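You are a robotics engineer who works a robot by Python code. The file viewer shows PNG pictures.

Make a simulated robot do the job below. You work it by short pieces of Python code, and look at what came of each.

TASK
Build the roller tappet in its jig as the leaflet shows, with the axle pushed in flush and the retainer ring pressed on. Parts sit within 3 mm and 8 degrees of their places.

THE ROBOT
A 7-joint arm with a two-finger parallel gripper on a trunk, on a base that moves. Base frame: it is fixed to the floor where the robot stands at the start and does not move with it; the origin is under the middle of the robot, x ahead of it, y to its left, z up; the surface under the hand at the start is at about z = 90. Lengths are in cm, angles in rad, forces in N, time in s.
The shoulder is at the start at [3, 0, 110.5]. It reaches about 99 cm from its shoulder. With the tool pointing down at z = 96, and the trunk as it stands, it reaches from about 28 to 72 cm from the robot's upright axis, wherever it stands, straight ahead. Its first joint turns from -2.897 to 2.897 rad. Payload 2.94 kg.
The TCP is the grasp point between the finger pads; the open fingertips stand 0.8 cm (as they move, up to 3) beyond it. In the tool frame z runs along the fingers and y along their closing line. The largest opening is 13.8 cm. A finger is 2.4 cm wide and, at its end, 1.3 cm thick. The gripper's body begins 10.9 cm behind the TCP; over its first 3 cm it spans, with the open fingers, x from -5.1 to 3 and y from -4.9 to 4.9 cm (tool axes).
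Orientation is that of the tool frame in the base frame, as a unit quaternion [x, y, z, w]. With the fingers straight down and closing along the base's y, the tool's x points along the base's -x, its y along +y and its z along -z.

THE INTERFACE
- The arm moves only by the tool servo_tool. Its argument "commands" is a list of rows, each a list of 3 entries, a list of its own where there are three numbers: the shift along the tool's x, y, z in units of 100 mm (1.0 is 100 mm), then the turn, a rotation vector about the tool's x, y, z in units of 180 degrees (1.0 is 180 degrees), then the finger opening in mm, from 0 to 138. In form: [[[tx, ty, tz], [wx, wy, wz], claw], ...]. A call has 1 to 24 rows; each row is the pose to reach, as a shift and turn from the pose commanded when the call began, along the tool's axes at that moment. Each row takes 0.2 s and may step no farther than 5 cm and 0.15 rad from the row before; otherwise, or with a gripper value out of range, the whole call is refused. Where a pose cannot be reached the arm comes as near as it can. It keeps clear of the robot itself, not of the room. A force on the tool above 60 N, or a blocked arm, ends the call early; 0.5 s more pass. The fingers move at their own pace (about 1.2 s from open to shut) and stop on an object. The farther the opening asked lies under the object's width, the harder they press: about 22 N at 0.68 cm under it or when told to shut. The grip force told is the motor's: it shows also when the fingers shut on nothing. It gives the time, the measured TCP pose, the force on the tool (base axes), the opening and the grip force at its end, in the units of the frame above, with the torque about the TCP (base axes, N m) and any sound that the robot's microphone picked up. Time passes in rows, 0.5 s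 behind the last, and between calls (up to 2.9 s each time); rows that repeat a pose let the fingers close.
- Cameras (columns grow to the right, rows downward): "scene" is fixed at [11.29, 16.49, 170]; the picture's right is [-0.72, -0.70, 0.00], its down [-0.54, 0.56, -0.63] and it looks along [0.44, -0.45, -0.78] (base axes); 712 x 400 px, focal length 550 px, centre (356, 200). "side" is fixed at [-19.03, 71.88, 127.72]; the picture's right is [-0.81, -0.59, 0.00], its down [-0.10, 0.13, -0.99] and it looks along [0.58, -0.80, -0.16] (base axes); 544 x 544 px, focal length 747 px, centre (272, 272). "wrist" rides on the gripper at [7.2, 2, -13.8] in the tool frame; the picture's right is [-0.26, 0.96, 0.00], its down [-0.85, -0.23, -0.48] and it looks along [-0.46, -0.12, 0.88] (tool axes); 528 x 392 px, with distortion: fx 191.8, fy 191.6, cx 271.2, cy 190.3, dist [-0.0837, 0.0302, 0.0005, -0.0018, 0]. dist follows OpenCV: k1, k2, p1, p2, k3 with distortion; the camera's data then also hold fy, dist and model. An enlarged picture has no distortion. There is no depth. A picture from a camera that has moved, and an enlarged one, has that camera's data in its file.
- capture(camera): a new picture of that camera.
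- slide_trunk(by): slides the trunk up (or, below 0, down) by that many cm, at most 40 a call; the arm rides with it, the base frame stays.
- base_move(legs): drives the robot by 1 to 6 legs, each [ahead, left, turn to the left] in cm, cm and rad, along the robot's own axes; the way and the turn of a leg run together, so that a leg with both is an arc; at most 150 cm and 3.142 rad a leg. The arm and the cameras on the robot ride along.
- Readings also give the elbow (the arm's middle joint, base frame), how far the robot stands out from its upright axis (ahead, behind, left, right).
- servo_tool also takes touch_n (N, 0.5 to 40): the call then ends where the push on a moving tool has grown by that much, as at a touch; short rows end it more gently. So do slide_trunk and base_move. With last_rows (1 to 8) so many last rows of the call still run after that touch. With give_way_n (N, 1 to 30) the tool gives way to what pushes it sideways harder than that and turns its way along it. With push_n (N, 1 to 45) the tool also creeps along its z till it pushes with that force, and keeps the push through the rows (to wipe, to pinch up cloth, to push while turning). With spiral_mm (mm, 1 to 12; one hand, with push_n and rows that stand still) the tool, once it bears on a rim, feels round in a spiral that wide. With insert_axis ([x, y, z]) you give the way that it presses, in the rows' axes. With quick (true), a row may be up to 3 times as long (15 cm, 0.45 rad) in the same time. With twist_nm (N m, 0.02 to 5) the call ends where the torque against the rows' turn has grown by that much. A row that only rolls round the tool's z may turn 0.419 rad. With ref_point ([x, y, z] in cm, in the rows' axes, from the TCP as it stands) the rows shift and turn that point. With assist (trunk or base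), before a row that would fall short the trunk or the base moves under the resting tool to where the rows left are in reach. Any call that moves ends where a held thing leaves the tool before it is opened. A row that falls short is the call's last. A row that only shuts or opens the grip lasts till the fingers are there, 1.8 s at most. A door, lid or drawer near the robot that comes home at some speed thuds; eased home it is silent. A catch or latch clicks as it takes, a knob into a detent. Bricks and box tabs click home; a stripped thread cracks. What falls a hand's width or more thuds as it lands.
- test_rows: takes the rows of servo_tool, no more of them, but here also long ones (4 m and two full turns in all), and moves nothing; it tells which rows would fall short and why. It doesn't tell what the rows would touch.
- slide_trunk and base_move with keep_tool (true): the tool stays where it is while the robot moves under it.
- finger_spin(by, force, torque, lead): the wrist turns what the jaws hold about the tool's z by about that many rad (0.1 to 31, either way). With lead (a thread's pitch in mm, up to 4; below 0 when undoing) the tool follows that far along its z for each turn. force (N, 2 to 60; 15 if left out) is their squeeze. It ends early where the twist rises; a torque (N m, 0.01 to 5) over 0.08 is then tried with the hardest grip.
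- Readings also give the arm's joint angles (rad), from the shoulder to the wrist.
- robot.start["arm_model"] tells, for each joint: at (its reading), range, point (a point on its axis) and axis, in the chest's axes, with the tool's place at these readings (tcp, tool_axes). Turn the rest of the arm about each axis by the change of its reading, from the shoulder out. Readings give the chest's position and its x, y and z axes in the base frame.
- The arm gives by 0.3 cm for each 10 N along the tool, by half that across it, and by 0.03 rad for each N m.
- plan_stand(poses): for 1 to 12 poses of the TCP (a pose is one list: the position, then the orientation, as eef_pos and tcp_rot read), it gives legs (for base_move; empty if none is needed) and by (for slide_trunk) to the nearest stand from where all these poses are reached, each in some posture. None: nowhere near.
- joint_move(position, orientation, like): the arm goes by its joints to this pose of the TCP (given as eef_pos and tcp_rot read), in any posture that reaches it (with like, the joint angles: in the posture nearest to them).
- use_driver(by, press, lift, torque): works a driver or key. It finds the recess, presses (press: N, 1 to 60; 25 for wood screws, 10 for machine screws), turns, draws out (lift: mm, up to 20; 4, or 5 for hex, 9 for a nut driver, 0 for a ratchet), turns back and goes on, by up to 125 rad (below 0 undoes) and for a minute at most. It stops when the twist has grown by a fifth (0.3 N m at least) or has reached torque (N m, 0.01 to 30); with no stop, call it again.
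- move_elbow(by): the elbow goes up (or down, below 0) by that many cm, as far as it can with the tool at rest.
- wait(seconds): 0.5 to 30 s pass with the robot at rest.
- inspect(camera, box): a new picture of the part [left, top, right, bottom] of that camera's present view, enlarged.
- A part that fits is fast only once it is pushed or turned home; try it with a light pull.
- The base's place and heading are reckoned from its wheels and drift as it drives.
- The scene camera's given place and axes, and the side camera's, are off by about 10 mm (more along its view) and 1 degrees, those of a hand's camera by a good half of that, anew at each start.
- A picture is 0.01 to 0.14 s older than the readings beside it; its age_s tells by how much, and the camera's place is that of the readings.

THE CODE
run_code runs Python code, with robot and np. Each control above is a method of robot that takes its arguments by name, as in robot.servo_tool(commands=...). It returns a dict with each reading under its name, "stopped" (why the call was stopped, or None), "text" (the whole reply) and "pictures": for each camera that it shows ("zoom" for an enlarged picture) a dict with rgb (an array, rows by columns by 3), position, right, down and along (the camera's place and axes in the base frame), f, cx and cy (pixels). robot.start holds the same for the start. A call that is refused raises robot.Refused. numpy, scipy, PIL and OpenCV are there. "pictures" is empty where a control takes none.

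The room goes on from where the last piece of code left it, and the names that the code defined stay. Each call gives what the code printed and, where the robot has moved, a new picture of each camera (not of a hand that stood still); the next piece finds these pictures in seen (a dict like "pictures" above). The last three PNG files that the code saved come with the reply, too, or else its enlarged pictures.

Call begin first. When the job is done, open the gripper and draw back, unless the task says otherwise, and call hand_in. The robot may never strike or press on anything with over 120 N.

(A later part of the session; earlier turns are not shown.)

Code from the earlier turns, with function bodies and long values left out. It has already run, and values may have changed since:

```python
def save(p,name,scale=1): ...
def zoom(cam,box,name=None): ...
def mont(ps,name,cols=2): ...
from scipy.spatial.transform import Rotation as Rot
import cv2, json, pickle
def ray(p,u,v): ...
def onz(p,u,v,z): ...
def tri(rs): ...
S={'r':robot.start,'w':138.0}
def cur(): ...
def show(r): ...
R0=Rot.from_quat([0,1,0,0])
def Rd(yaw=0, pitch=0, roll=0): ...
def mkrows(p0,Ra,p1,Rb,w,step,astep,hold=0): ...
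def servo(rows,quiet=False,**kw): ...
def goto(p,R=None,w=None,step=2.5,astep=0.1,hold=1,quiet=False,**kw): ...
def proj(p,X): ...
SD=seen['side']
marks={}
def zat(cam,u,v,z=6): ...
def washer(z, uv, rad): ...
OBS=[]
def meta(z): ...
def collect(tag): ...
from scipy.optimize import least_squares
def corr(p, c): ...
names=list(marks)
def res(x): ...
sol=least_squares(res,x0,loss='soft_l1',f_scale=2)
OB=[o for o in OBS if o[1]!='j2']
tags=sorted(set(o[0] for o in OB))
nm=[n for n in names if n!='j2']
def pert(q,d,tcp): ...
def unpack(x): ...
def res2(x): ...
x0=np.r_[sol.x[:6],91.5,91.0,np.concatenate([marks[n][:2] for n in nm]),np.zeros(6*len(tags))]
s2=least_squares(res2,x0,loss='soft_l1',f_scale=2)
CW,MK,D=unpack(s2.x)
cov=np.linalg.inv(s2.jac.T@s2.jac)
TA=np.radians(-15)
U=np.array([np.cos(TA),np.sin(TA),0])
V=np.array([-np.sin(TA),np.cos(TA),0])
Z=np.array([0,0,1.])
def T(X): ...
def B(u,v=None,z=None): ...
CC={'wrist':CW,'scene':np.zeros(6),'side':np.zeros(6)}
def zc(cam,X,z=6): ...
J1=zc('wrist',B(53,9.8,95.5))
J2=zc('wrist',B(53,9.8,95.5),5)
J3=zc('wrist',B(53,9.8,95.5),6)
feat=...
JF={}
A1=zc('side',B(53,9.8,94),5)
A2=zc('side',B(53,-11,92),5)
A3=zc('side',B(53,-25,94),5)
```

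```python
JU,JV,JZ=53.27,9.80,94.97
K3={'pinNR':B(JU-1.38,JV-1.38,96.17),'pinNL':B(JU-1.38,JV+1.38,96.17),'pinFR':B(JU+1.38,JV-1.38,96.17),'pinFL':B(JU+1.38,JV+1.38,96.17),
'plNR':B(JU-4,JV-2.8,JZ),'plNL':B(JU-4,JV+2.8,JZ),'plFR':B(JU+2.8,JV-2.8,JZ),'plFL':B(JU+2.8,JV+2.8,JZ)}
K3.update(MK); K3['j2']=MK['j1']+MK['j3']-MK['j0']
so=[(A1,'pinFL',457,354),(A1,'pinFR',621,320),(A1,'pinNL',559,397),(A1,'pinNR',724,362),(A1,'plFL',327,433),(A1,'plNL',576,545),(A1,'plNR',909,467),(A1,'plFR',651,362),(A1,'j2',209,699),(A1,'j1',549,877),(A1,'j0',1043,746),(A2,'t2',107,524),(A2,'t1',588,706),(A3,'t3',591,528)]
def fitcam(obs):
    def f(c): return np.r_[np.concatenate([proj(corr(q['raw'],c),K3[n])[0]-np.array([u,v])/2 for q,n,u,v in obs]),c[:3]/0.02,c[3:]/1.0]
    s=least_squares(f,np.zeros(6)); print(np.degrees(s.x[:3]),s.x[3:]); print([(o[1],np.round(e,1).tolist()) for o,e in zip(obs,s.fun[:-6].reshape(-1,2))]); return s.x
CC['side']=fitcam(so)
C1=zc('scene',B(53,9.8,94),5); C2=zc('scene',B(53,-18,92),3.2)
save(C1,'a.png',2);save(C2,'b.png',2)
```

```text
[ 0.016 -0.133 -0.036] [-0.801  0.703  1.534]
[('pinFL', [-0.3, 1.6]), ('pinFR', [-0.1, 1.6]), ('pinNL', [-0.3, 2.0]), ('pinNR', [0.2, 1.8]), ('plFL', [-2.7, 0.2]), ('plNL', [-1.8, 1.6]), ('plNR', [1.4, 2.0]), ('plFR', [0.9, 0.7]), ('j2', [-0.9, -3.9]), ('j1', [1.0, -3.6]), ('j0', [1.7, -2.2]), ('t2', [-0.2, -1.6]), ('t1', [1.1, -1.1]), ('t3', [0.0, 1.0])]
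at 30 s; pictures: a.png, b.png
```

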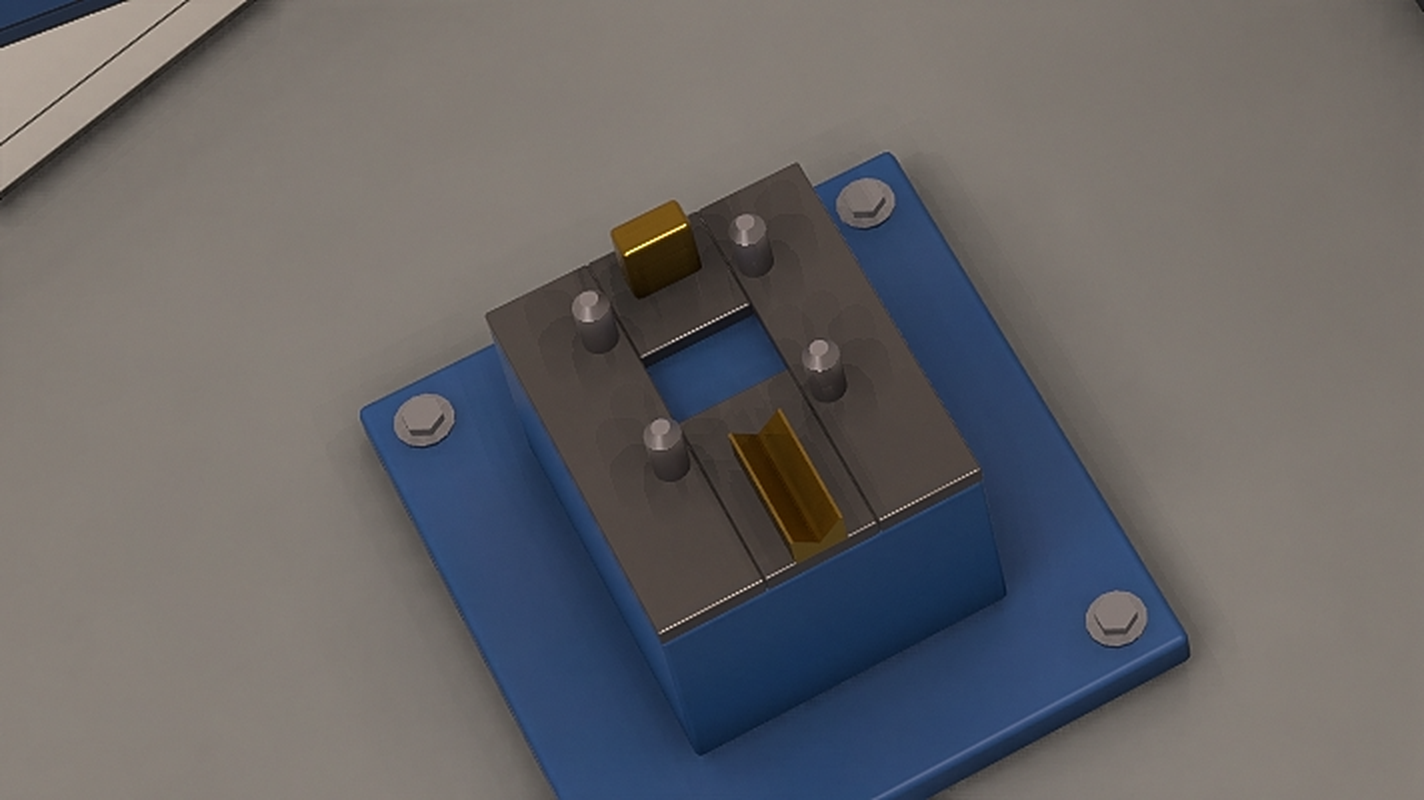

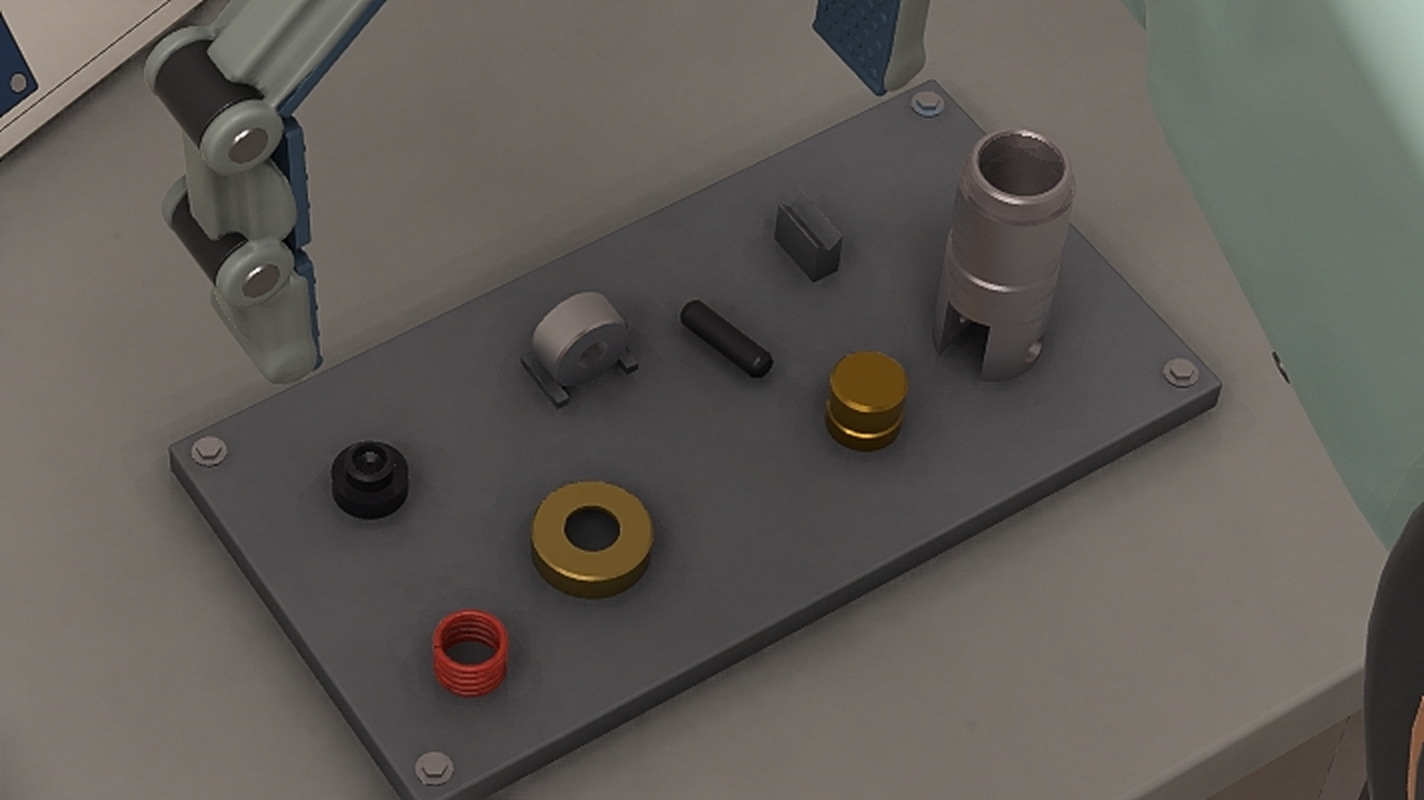

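```python
co=[(C1,'pinFL',589,299),(C1,'pinFR',746,222),(C1,'pinNL',660,427),(C1,'pinNR',819,349),(C1,'plFL',486,316),(C1,'plNL',659,634),(C1,'plNR',981,469),(C1,'plFR',797,163),(C1,'j2',424,420),(C1,'j3',866,202),(C1,'j0',1116,619),(C2,'t2',209,451),(C2,'t1',434,769),(C2,'t3',927,104),(C2,'t0',1181,373)]
wo=[]
for n in ['pinNR','pinNL','pinFR','pinFL','plNR','plFR','plFL']:
    for q,(u,v) in zip((J1,J2,J3),feat[n]): wo.append((q,n,u,v))
wo+=[(J1,'j3',171,532),(J2,'j0',122,179),(J2,'j1',658,35),(J2,'j3',256,763),(J3,'j2',864,363),(J3,'j3',277,517)]
def model(g):
    ju,jv,jz,pz,pp,wz,tu,tv,tz,bu,bv,ta,tb,hw,hf,hn,jo=g
    K={}
    for n,a,b in[('NR',-1,-1),('NL',-1,1),('FR',1,-1),('FL',1,1)]:
        K['pin'+n]=B(ju+a*pp,jv+b*pp,pz); K['pl'+n]=B(ju+(hf if a>0 else -hn),jv+b*hw,jz)
    for i,(a,b) in enumerate([(-1,-1),(-1,1),(1,1),(1,-1)]):
        K['j%d'%i]=B(ju+jo+a*bu,jv+b*bv,wz); K['t%d'%i]=B(tu+a*ta,tv+b*tb,tz)
    return K
g0=[53.27,9.8,94.97,96.17,1.38,91.07,53.22,-18.15,91.46,4.7,4.1,6.1,12.6,2.8,2.8,4,-0.7]
def res3(x):
    K=model(x[18:35]); D=x[35:].reshape(-1,6); out=[]
    for o in OB:
        q=pert(corr(o[2],x[:6]),D[tags.index(o[0])],o[6][0]); out+=list((proj(q,K[o[1]])[0]-np.array(o[3:5]))/0.5)
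    for q,n,u,v in wo:
        i=len(tags)+[id(J1),id(J2),id(J3)].index(id(q))
        qq=pert(corr(q['raw'],x[:6]),D[i],q['tcp'][0]); out+=list((proj(qq,K[n])[0]-np.array([u,v])/2)/0.7)
    for obs,c in((so,x[6:12]),(co,x[12:18])):
        for q,n,u,v in obs: out+=list((proj(corr(q['raw'],c),K[n])[0]-np.array([u,v])/2)/0.7)
        out+=list(c[:3]/0.02)+list(c[3:]/1.0)
    return np.r_[out,(D[:,:3]/0.001).ravel(),(D[:,3:]/0.035).ravel()]
x0=np.r_[CW,CC['side'],np.zeros(6),g0,np.zeros(6*(len(tags)+3))]
s3=least_squares(res3,x0,loss='soft_l1',f_scale=2)
x=s3.x; CC={'wrist':x[:6],'side':x[6:12],'scene':x[12:18]}; G=x[18:35]; K3=model(G)
for k,c in CC.items(): print(k,np.degrees(c[:3]),c[3:])
print(dict(zip('ju,jv,jz,pz,pp,wz,tu,tv,tz,bu,bv,ta,tb,hw,hf,hn,jo'.split(','),np.round(G,3).tolist())))
print(np.sqrt(np.diag(np.linalg.inv(s3.jac.T@s3.jac)))[18:35])
print(x[35:].reshape(-1,6)[-3:]*[57,57,57,1,1,1])
for obs,k in((so,'side'),(co,'scene')):
    print([(n,np.round(proj(corr(q['raw'],CC[k]),K3[n])[0]-np.array([u,v])/2,1).tolist()) for q,n,u,v in obs])
```

```text
wrist [ 0.097 -0.966 -0.508] [ 0.04  -0.545  0.4  ]
side [-0.064 -0.239  0.223] [-0.471  0.594  1.276]
scene [0.191 0.223 0.465] [-0.164  0.077 -1.981]
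{'ju': 53.181, 'jv': 9.806, 'jz': 95.008, 'pz': 96.221, 'pp': 1.368, 'wz': 90.935, 'tu': 53.179, 'tv': -18.158, 'tz': 91.336, 'bu': 4.695, 'bv': 4.096, 'ta': 6.094, 'tb': 12.59, 'hw': 2.768, 'hf': 2.77, 'hn': 3.971, 'jo': -0.603}
[0.029 0.032 0.058 0.057 0.004 0.06  0.028 0.036 0.06  0.007 0.006 0.009 0.017 0.007 0.012 0.013 0.012]
[[-0.026  0.021 -0.006 -0.019 -0.035 -0.025]
 [ 0.022  0.028  0.008 -0.032  0.039  0.023]
 [ 0.02  -0.04   0.007  0.055  0.046  0.034]]
[('pinFL', [0.7, 0.3]), ('pinFR', [0.1, 0.1]), ('pinNL', [0.0, 0.3]), ('pinNR', [-0.3, -0.1]), ('plFL', [-0.4, -0.4]), ('plNL', [-1.0, -0.1]), ('plNR', [-0.1, 0.0]), ('plFR', [1.0, -0.2]), ('j2', [-0.2, 0.1]), ('j1', [0.2, -0.1]), ('j0', [0.5, 0.3]), ('t2', [-0.2, -0.1]), ('t1', [-0.3, -0.2]), ('t3', [-0.0, 0.1])]
[('pinFL', [-0.1, 0.2]), ('pinFR', [-0.3, 0.5]), ('pinNL', [0.3, 0.2]), ('pinNR', [0.0, -0.3]), ('plFL', [-0.1, -0.8]), ('plNL', [0.4, -0.0]), ('plNR', [-0.3, 0.3]), ('plFR', [0.0, 0.0]), ('j2', [-0.0, -0.2]), ('j3', [-0.3, 0.4]), ('j0', [0.3, -0.3]), ('t2', [-0.1, 0.1]), ('t1', [-0.0, -0.2]), ('t3', [0.3, 0.0]), ('t0', [0.1, -0.0])]
at 30 s; pictures: none, as the robot has not moved
```

```python
JU,JV,JZ=53.18,9.806,95.0; TZ=91.23
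def rec(q): 
    r=corr(q['raw'],CC[q['cam']]); r.update(raw=q['raw'],cam=q['cam'],tcp=q['tcp'],rgb=q['rgb']); return r
A1,A2,A3,C1,C2,J1,J2,J3=[rec(q) for q in (A1,A2,A3,C1,C2,J1,J2,J3)]
def t2(*a,s=2):
    X,e=tri([ray(q,u/s,v/s) for q,u,v in a]); return T(X),np.round(e,3)
def oz(q,u,v,z,s=2): return T(onz(q,u/s,v/s,z))
def sc(q,X,s=2): return s*q['f']/((B(X)-q['position'])@q['along'])
for n,a,b in [('cap top',(A2,395,452),(C2,370,459)),('spring top',(A2,620,561),(C2,471,639)),('ring top',(A2,789,501),(C2,592,528)),('roller face',(A2,739,384),(C2,593,352)),('plunger top',(A3,590,603),(C2,869,379)),('body top',(A3,774,226),(C2,1021,165)),('axle near',(A3,406,676),(C2,763,366)),('body hole',(A3,848,627),(C2,1033,352))]:
    X,e=t2(a,b); print(n,X,e,'px/cm',round(sc(a[0],X),1),round(sc(b[0],X),1))
for n in ['pkNR','pkFL','vFR','vNL','vNbot','vFbot','stNR','stNL']:
    print(n,t2(*[(q,u,v) for q,(u,v) in zip((J1,J2,J3),feat[n])]))
goto(B(54,-20,106),Rd(-15,20,0),hold=3)
W1=zc('wrist',B(55,-19,92),5); W2=zc('wrist',B(53,-26,94),4); W3=zc('wrist',B(53,-11,92),4)
save(W1,'a.png',2);save(W2,'b.png',2);save(W3,'c.png',2)
```

```text
cap top [55.767 -8.804 92.734] [0.003 0.003] px/cm 61.7 36.1
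spring top [49.351 -8.125 92.558] [0.007 0.007] px/cm 64.6 37.4
ring top [ 50.871 -12.98   92.243] [0.002 0.002] px/cm 62.3 36.4
roller face [ 55.807 -16.228  92.526] [0.009 0.009] px/cm 59.4 35.1
plunger top [ 50.431 -21.907  93.36 ] [0.011 0.011] px/cm 59.8 35.7
body top [ 50.988 -26.756  99.018] [0.008 0.008] px/cm 58.6 36.7
axle near [ 53.346 -20.467  91.718] [0.008 0.008] px/cm 59.0 34.9
body hole [ 49.405 -27.067  92.243] [0.018 0.018] px/cm 58.6 35.0
pkNR (array([52.503,  8.842, 94.949]), array([0.067, 0.008, 0.064]))
pkFL (array([53.933, 10.767, 94.935]), array([0.086, 0.017, 0.078]))
vFR (array([51.503,  9.361, 95.564]), array([0.087, 0.023, 0.071]))
vNL (array([49.209, 10.234, 95.622]), array([0.073, 0.015, 0.066]))
vNbot (array([49.223,  9.821, 95.2  ]), array([0.066, 0.018, 0.075]))
vFbot (array([51.47 ,  9.802, 95.251]), array([0.071, 0.009, 0.071]))
stNR (array([54.944,  9.238, 96.308]), array([0.056, 0.008, 0.048]))
stNL (array([54.918, 10.35 , 96.358]), array([0.072, 0.017, 0.06 ]))
t 31.8 p [ 47.05 -33.33 105.93] rpy [ -0.07  19.85 -15.06] F [0.7, -0.6, 0.2] M [0.0, 0.02, 0.02] w 13.77 g 0.0 stop None {}
at 32 s; pictures: scene, wrist, side, a.png, b.png, c.png
```

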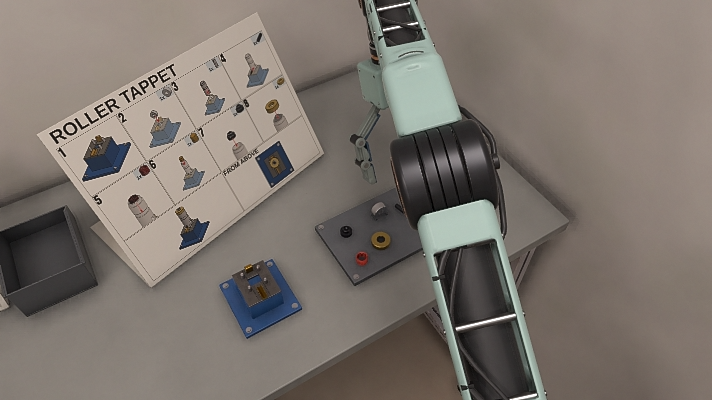

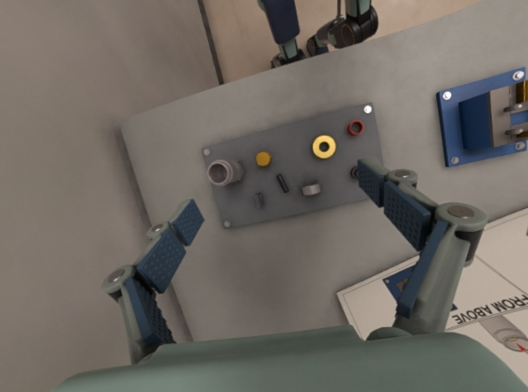

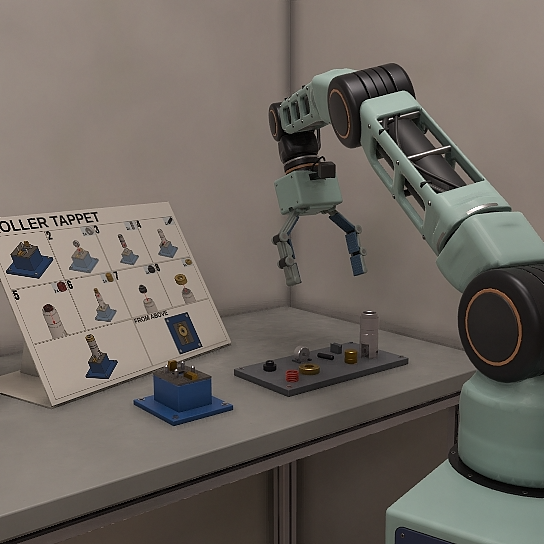

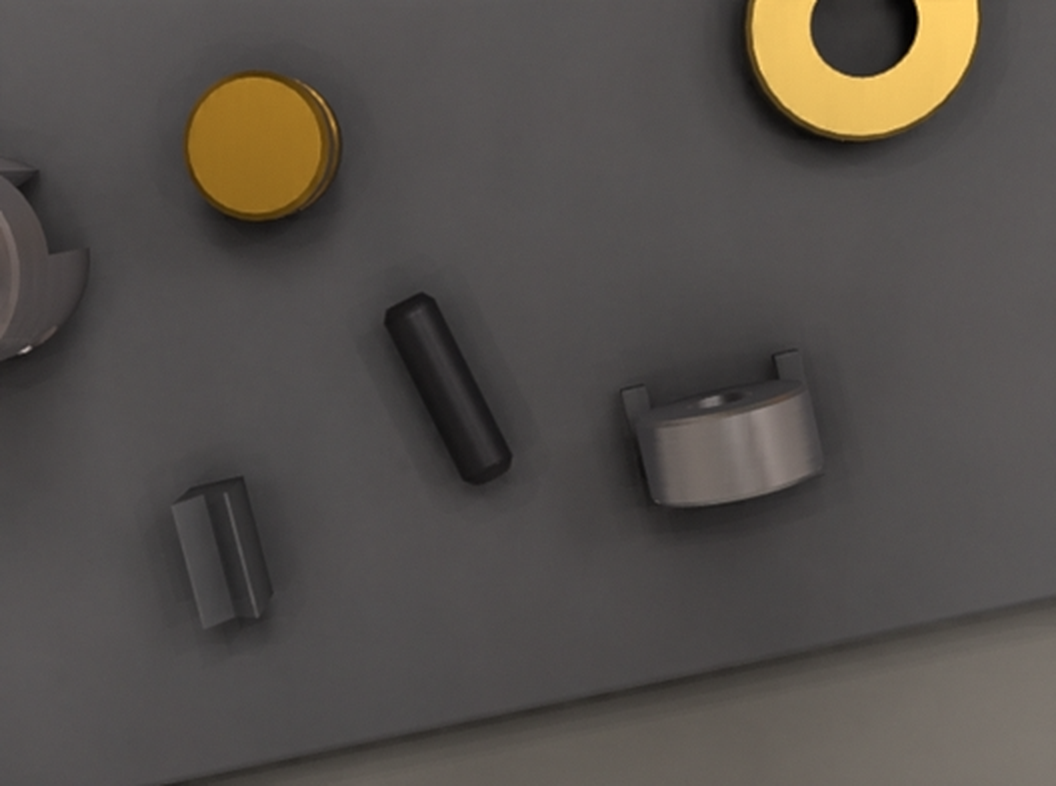

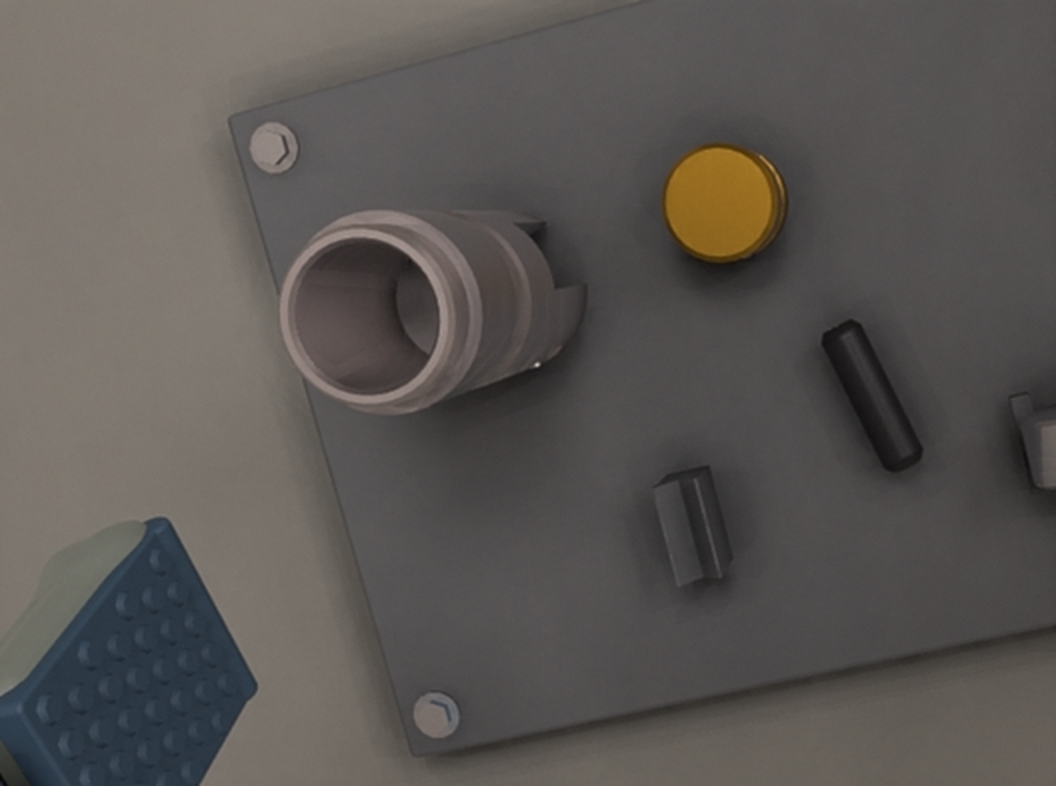

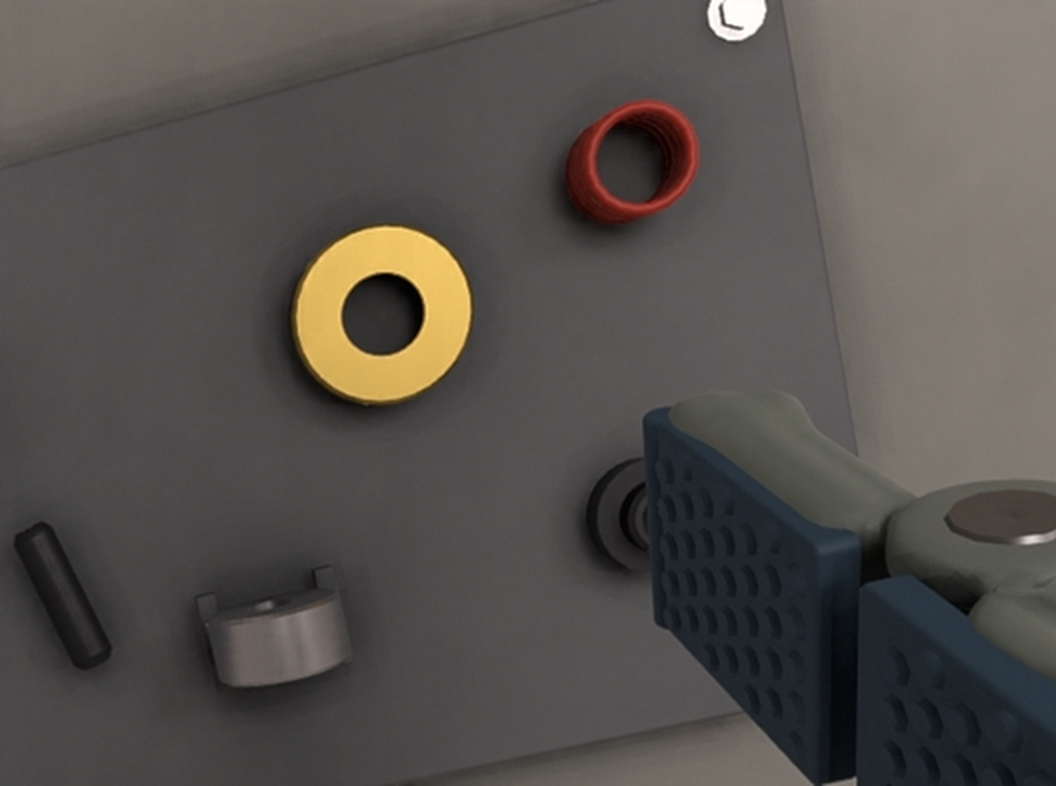

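```python
goto(B(50,-5,108),Rd(-54),hold=2)
FT={}
for w in (50,32,20,8):
    goto(B(50,-5,108),Rd(-54),w=w,hold=6)
    p,R=cur(); q=zc('side',p-[0,0,0],6); FT[w]=(q,S['r']['width'])
def draw(q,curves,s=2,color=(0,255,0)):
    im=cv2.resize(np.asarray(q['rgb']).astype(np.uint8),None,fx=s,fy=s,interpolation=cv2.INTER_CUBIC)
    for c in curves:
        col=color
        if isinstance(c,tuple): c,col=c
        uv=proj(q,c)*s-0.5
        if len(uv)==1: cv2.drawMarker(im,tuple(np.round(uv[0]).astype(int).tolist()),col,cv2.MARKER_CROSS,10,1)
        else: cv2.polylines(im,[np.round(uv*16).astype(np.int32)],False,col,1,cv2.LINE_AA,4)
    return {'rgb':im}
def toolgrid(q):
    p,R=q['tcp']; cs=[]
    for z in (0,1,2,3): cs.append(p+R.apply([[1.2,-4,z],[1.2,4,z]]))
    cs.append(p+R.apply([[1.2,0,-3],[1.2,0,4]]))
    return cs
mont([draw(FT[w][0],toolgrid(FT[w][0]),1.5) for w in FT],'a.png')
```

```text
t 34.0 p [ 47.03 -17.77 108.  ] rpy [  0.1    0.05 -54.26] F [-0.1, 0.1, 0.7] M [0.03, 0.0, 0.01] w 13.77 g 0.0 stop None {}
t 35.4 p [ 46.99 -17.75 108.02] rpy [ -0.31   0.1  -53.75] F [0.5, 0.5, -0.1] M [0.01, 0.0, 0.04] w 5.07 g 0.1 stop None {}
t 36.9 p [ 46.99 -17.76 108.02] rpy [  0.05   0.15 -54.26] F [0.1, 0.0, 0.3] M [0.02, 0.04, 0.03] w 3.23 g 0.1 stop None {}
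t 38.4 p [ 47.16 -17.94 107.87] rpy [  0.31  -0.36 -54.16] F [-0.4, 0.6, 0.1] M [0.0, -0.01, 0.03] w 2.06 g 0.1 stop None {}
t 39.9 p [ 46.83 -17.53 108.11] rpy [ -0.31   0.1  -53.64] F [0.0, -0.5, 1.1] M [-0.02, -0.02, 0.0] w 0.9 g 0.1 stop None {}
at 40 s; pictures: scene, wrist, side, a.png
```

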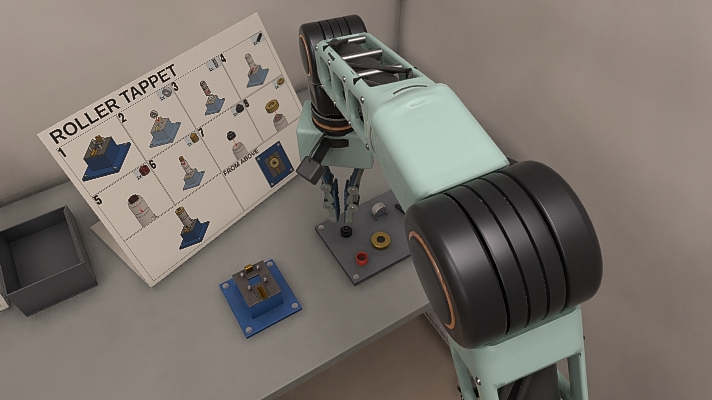

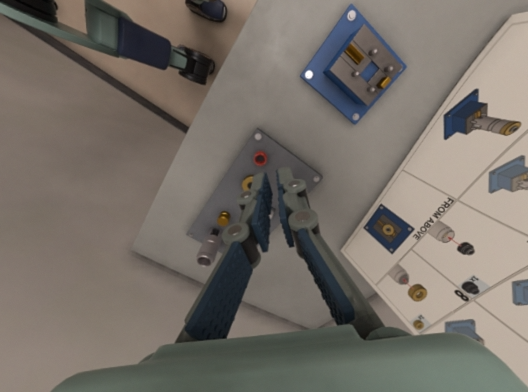

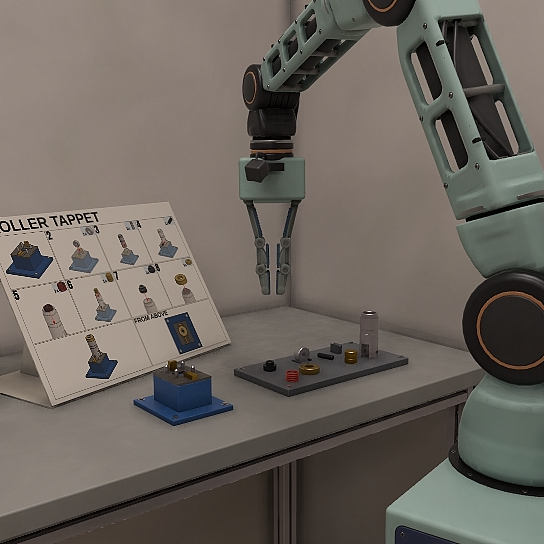

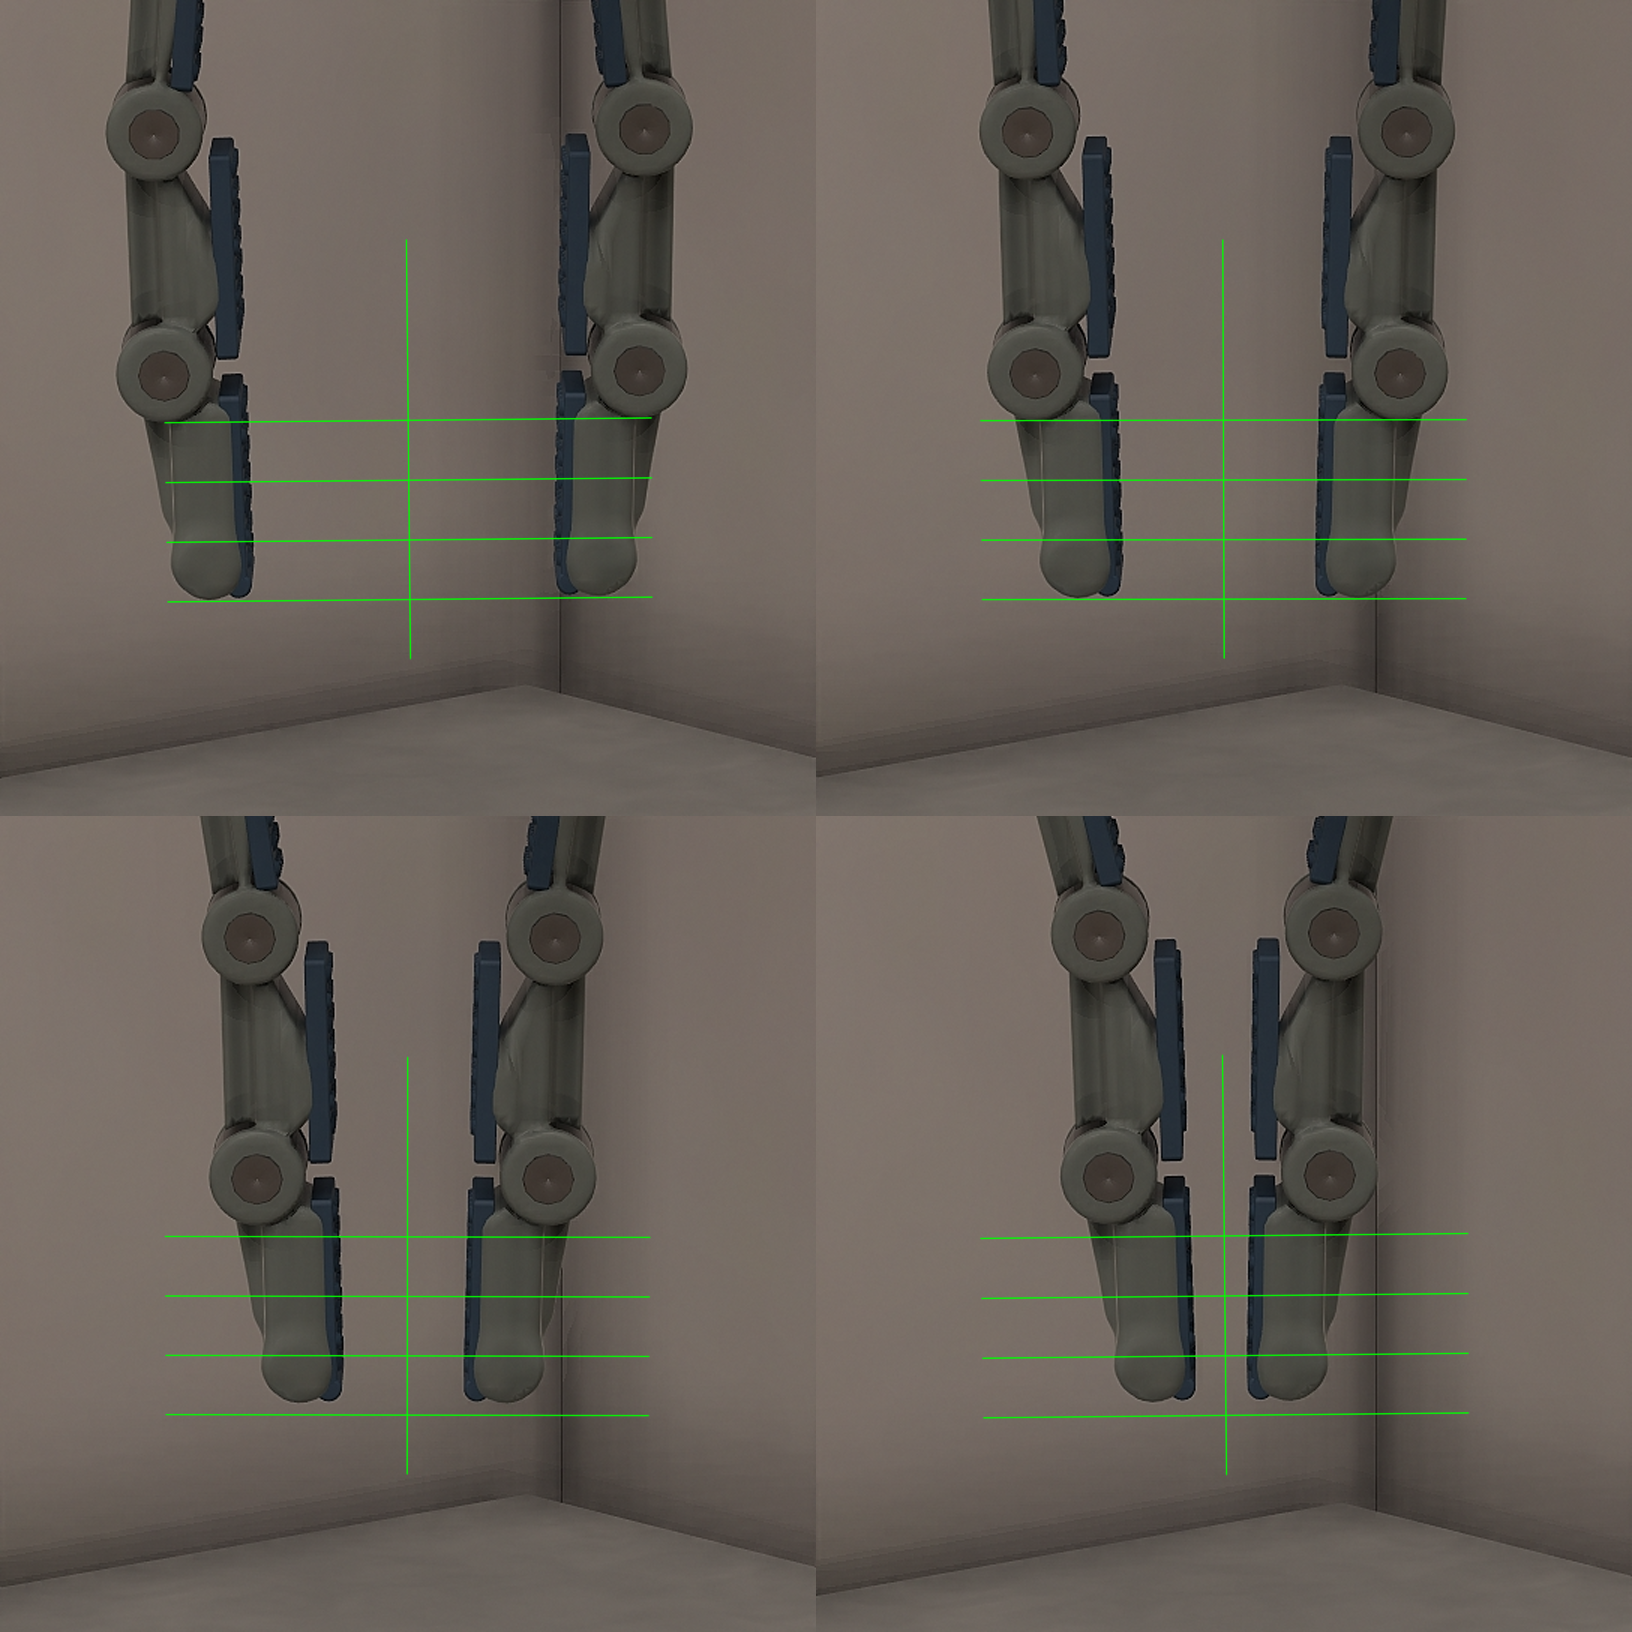

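```python
def rel(dx=0,dy=0,dz=0,n=1,hold=2,w=None,**kw):
    rows=[[[dx*i/n/10,dy*i/n/10,dz*i/n/10],[0,0,0],S['w'] if w is None else w] for i in range(1,n+1)]
    return servo(rows+[rows[-1]]*hold,quiet=True,**kw)
def tip_px():
    z=zat('side',273,280,6); return np.asarray(z['rgb']).astype(np.float32).mean(2)
ref=tip_px(); p0,Ra=cur()
def shift(a,b):
    t=a[150:400,180:360]; m=cv2.matchTemplate(b,t,cv2.TM_CCOEFF_NORMED); _,_,_,(x,y)=cv2.minMaxLoc(m)
    f=lambda l,c,r:(l-r)/(2*(l-2*c+r))
    return np.array([x+f(*m[y,x-1:x+2])-180,y+f(*m[y-1:y+2,x])-150])
k=4484/((p0-SD['position'])@SD['along'])
tot=np.zeros(3)
for d in [(0,0,0),(0,0,0),(0,.1,0),(0,.1,0),(0,.1,0),(0,-.1,0),(0,-.1,0),(0,-.1,0),(0,0,.1),(0,0,.1),(0,0,-.2),(0,1,0),(0,-1,0),(0,-1,0),(0,1,0),(0,0,-1),(0,0,1)]:
    r=rel(*d); tot+=d; p,R=cur(); s=shift(ref,tip_px())/k
    tipm=Ra.inv().apply(p+R.apply([0,0,1])-p0-Ra.apply([0,0,1]))
    print(tot,'meas',tipm,np.round((Ra.inv()*R).as_rotvec(degrees=True),2),'cam y,z',np.round([-s[0],s[1]],3))
```

```text
[0. 0. 0.] meas [-0.  0.  0.] [0. 0. 0.] cam y,z [-0. -0.]
[0. 0. 0.] meas [-0.  0.  0.] [0. 0. 0.] cam y,z [-0.    -0.001]
[0.  0.1 0. ] meas [-0.18   0.223 -0.112] [ 0.26 -0.    0.1 ] cam y,z [ 0.156 -0.022]
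[0.  0.2 0. ] meas [-0.061  0.352 -0.052] [-0.   0.   0.1] cam y,z [ 0.259 -0.017]
[0.  0.3 0. ] meas [-0.069  0.346 -0.052] [-0.   0.   0.1] cam y,z [ 0.264 -0.014]
[0.  0.2 0. ] meas [-0.069  0.346 -0.052] [-0.   0.   0.1] cam y,z [ 0.262 -0.016]
[0.  0.1 0. ] meas [-0.171  0.147 -0.071] [-0.   0.   0.1] cam y,z [ 0.153 -0.021]
[0. 0. 0.] meas [-0.173  0.134  0.029] [-0.   0.   0.1] cam y,z [ 0.051 -0.023]
[0.  0.  0.1] meas [-0.157 -0.04   0.14 ] [-0.   0.   0.1] cam y,z [0.051 0.08 ]
[0.  0.  0.2] meas [-0.118  0.026  0.14 ] [-0.   0.   0.1] cam y,z [0.05  0.187]
[0. 0. 0.] meas [-0.11   0.031 -0.02 ] [-0.   0.   0.1] cam y,z [0.05  0.042]
[0. 1. 0.] meas [-0.082  1.057 -0.056] [-0.   0.   0.1] cam y,z [ 1.128 -0.031]
[0. 0. 0.] meas [-0.046 -0.006  0.08 ] [-0.05 -0.1   0.1 ] cam y,z [ 0.027 -0.006]
[ 0. -1.  0.] meas [-0.181 -1.037  0.045] [-0.05 -0.1   0.1 ] cam y,z [-0.938  0.003]
[0. 0. 0.] meas [-0.246 -0.073 -0.03 ] [0.15 0.05 0.2 ] cam y,z [ 0.102 -0.027]
[ 0.  0. -1.] meas [-0.15  -0.003 -1.01 ] [-0.05 -0.1   0.2 ] cam y,z [ 0.079 -1.031]
[0. 0. 0.] meas [-0.206 -0.04   0.05 ] [-0.   0.   0.1] cam y,z [0.071 0.009]
at 52 s; pictures: scene, wrist, side, 211_zoom.png, 213_zoom.png, 215_zoom.png
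```

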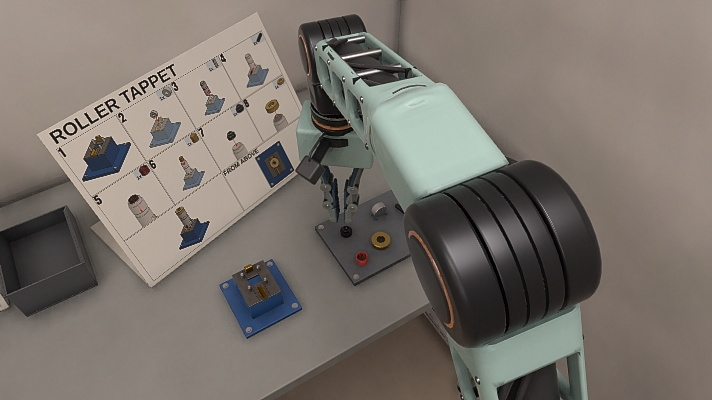

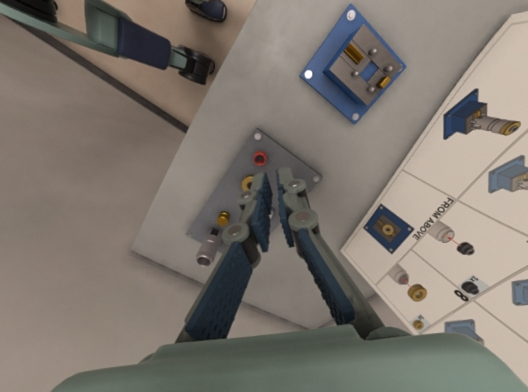

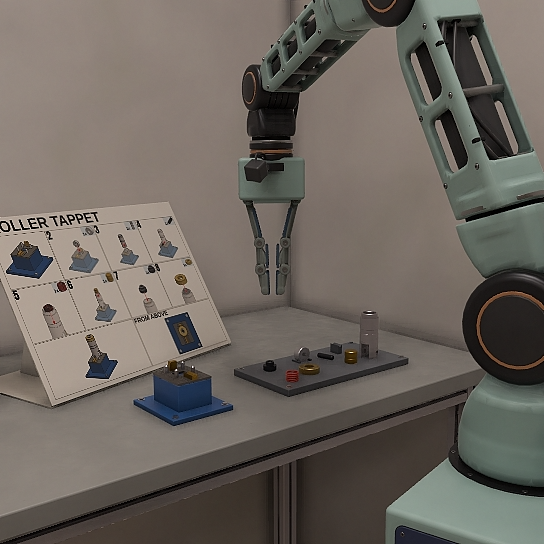

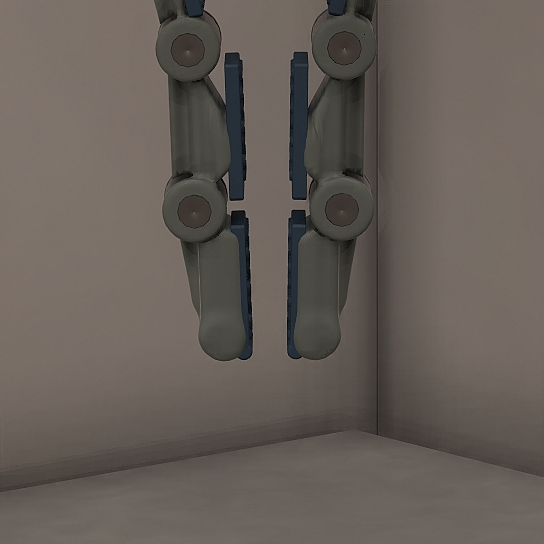

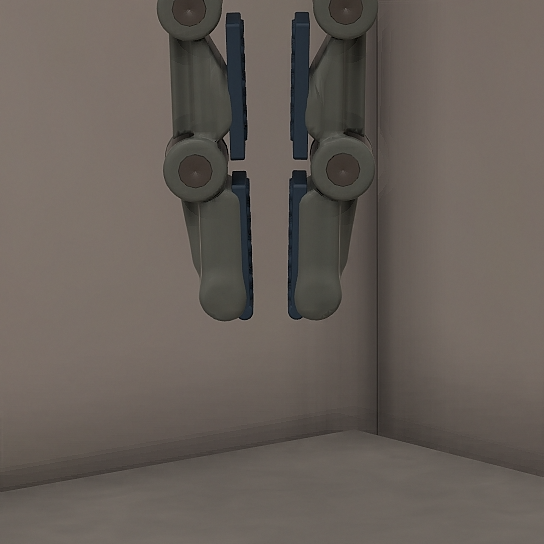

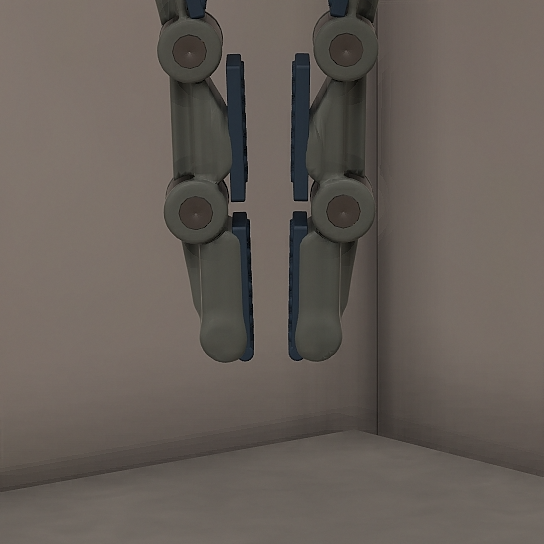

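```python
S['cp'],S['cR']=cur(); S['cp']=S['cp']+S['cR'].apply([0.07,0.05,-0.04])
def show(r):
    p=np.array(r['eef_pos']);R=Rot.from_quat(r['tcp_rot'])
    e=(R*R0.inv()).as_euler('xyz',degrees=True)
    ex=[l for l in r['text'].split('\n') if not any(l.startswith(k) for k in ('time_s','eef_pos','tcp_rot','contact_force','moment','width','grasp_force','joint','elbow','trunk','robot x','stands','chest'))]
    print('t',r['time_s'],'uvz',T(p),'cmd',T(S['cp']),'rpy',np.round(e,2),'F',T(np.array(r['contact_force'])).round(1),'M',T(np.array(r['moment'])).round(2),'w',r['width'],'g',r['grasp_force'],'stop',r['stopped'],ex)
def servo(rows,quiet=False,gain=0.2,**kw):
    r=robot.servo_tool(commands=rows,**kw); S['r']=r; S['w']=rows[-1][2]
    p,R=cur(); F=np.array(r['contact_force'])
    if r['stopped'] or kw.get('push_n') or kw.get('give_way_n'):
        S['cp'],S['cR']=p,R
    else:
        moved=np.linalg.norm(rows[-1][0])+np.linalg.norm(rows[-1][1])>1e-6
        S['cp']=S['cp']+S['cR'].apply(np.array(rows[-1][0])*10); S['cR']=S['cR']*Rot.from_rotvec(np.array(rows[-1][1])*np.pi)
        if np.linalg.norm(F)<2 and moved:
            e=p-S['cp']; S['cp']=S['cp']+(gain if np.linalg.norm(e)<0.4 else 0.8)*e
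            S['cR']=S['cR']*Rot.from_rotvec((S['cR'].inv()*R).as_rotvec()*gain)
    if not quiet: show(r)
    return r
def goto(p,R=None,w=None,step=2.5,astep=0.1,hold=1,quiet=False,**kw):
    if w is None: w=S['w']
    Rb=S['cR'] if R is None else R
    while True:
        rows=mkrows(S['cp'],S['cR'],p,Rb,w,step,astep,hold)
        last=len(rows)<=24
        r=servo(rows[:24],quiet=quiet or not last,**kw)
        if last or r['stopped']: 
            if not last: show(r)
            return r
def mv(du=0,dv=0,dz=0,**kw): 
    kw.setdefault('gain',0.0); kw.setdefault('step',1.0)
    return goto(S['cp']+B(du,dv,dz),**kw)
def grip(w,n=5,**kw): return servo([[[0,0,0],[0,0,0],float(w)]]*n,**kw)
goto(B(50,-5,108),Rd(36),w=0,hold=3)
q=zc('side',cur()[0],6)
def toolgrid2(q):
    p,R=q['tcp']; cs=[]
    for z in (-1,0,1,2,3): cs.append(p+R.apply([[-2,1.3,z],[2,1.3,z]]))
    for x in (-1.2,0,1.2): cs.append(p+R.apply([[x,1.3,-5],[x,1.3,4]]))
    return cs
save(draw(q,toolgrid2(q),2),'a.png'); save(zc('wrist',cur()[0]+[0,0,-1.5],4),'b.png',2)
```

```text
t 55.7 uvz [ 50.029  -5.002 108.01 ] cmd [ 50.006  -5.    108.002] rpy [ 0.18 -0.18 35.75] F [-0.6 -0.1  0.3] M [-0.04 -0.02 -0.03] w 0.0 g 17.6 stop None ['mean force: [-0.13, -0.05, 0.18]']
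at 56 s; pictures: scene, wrist, side, a.png, b.png
```

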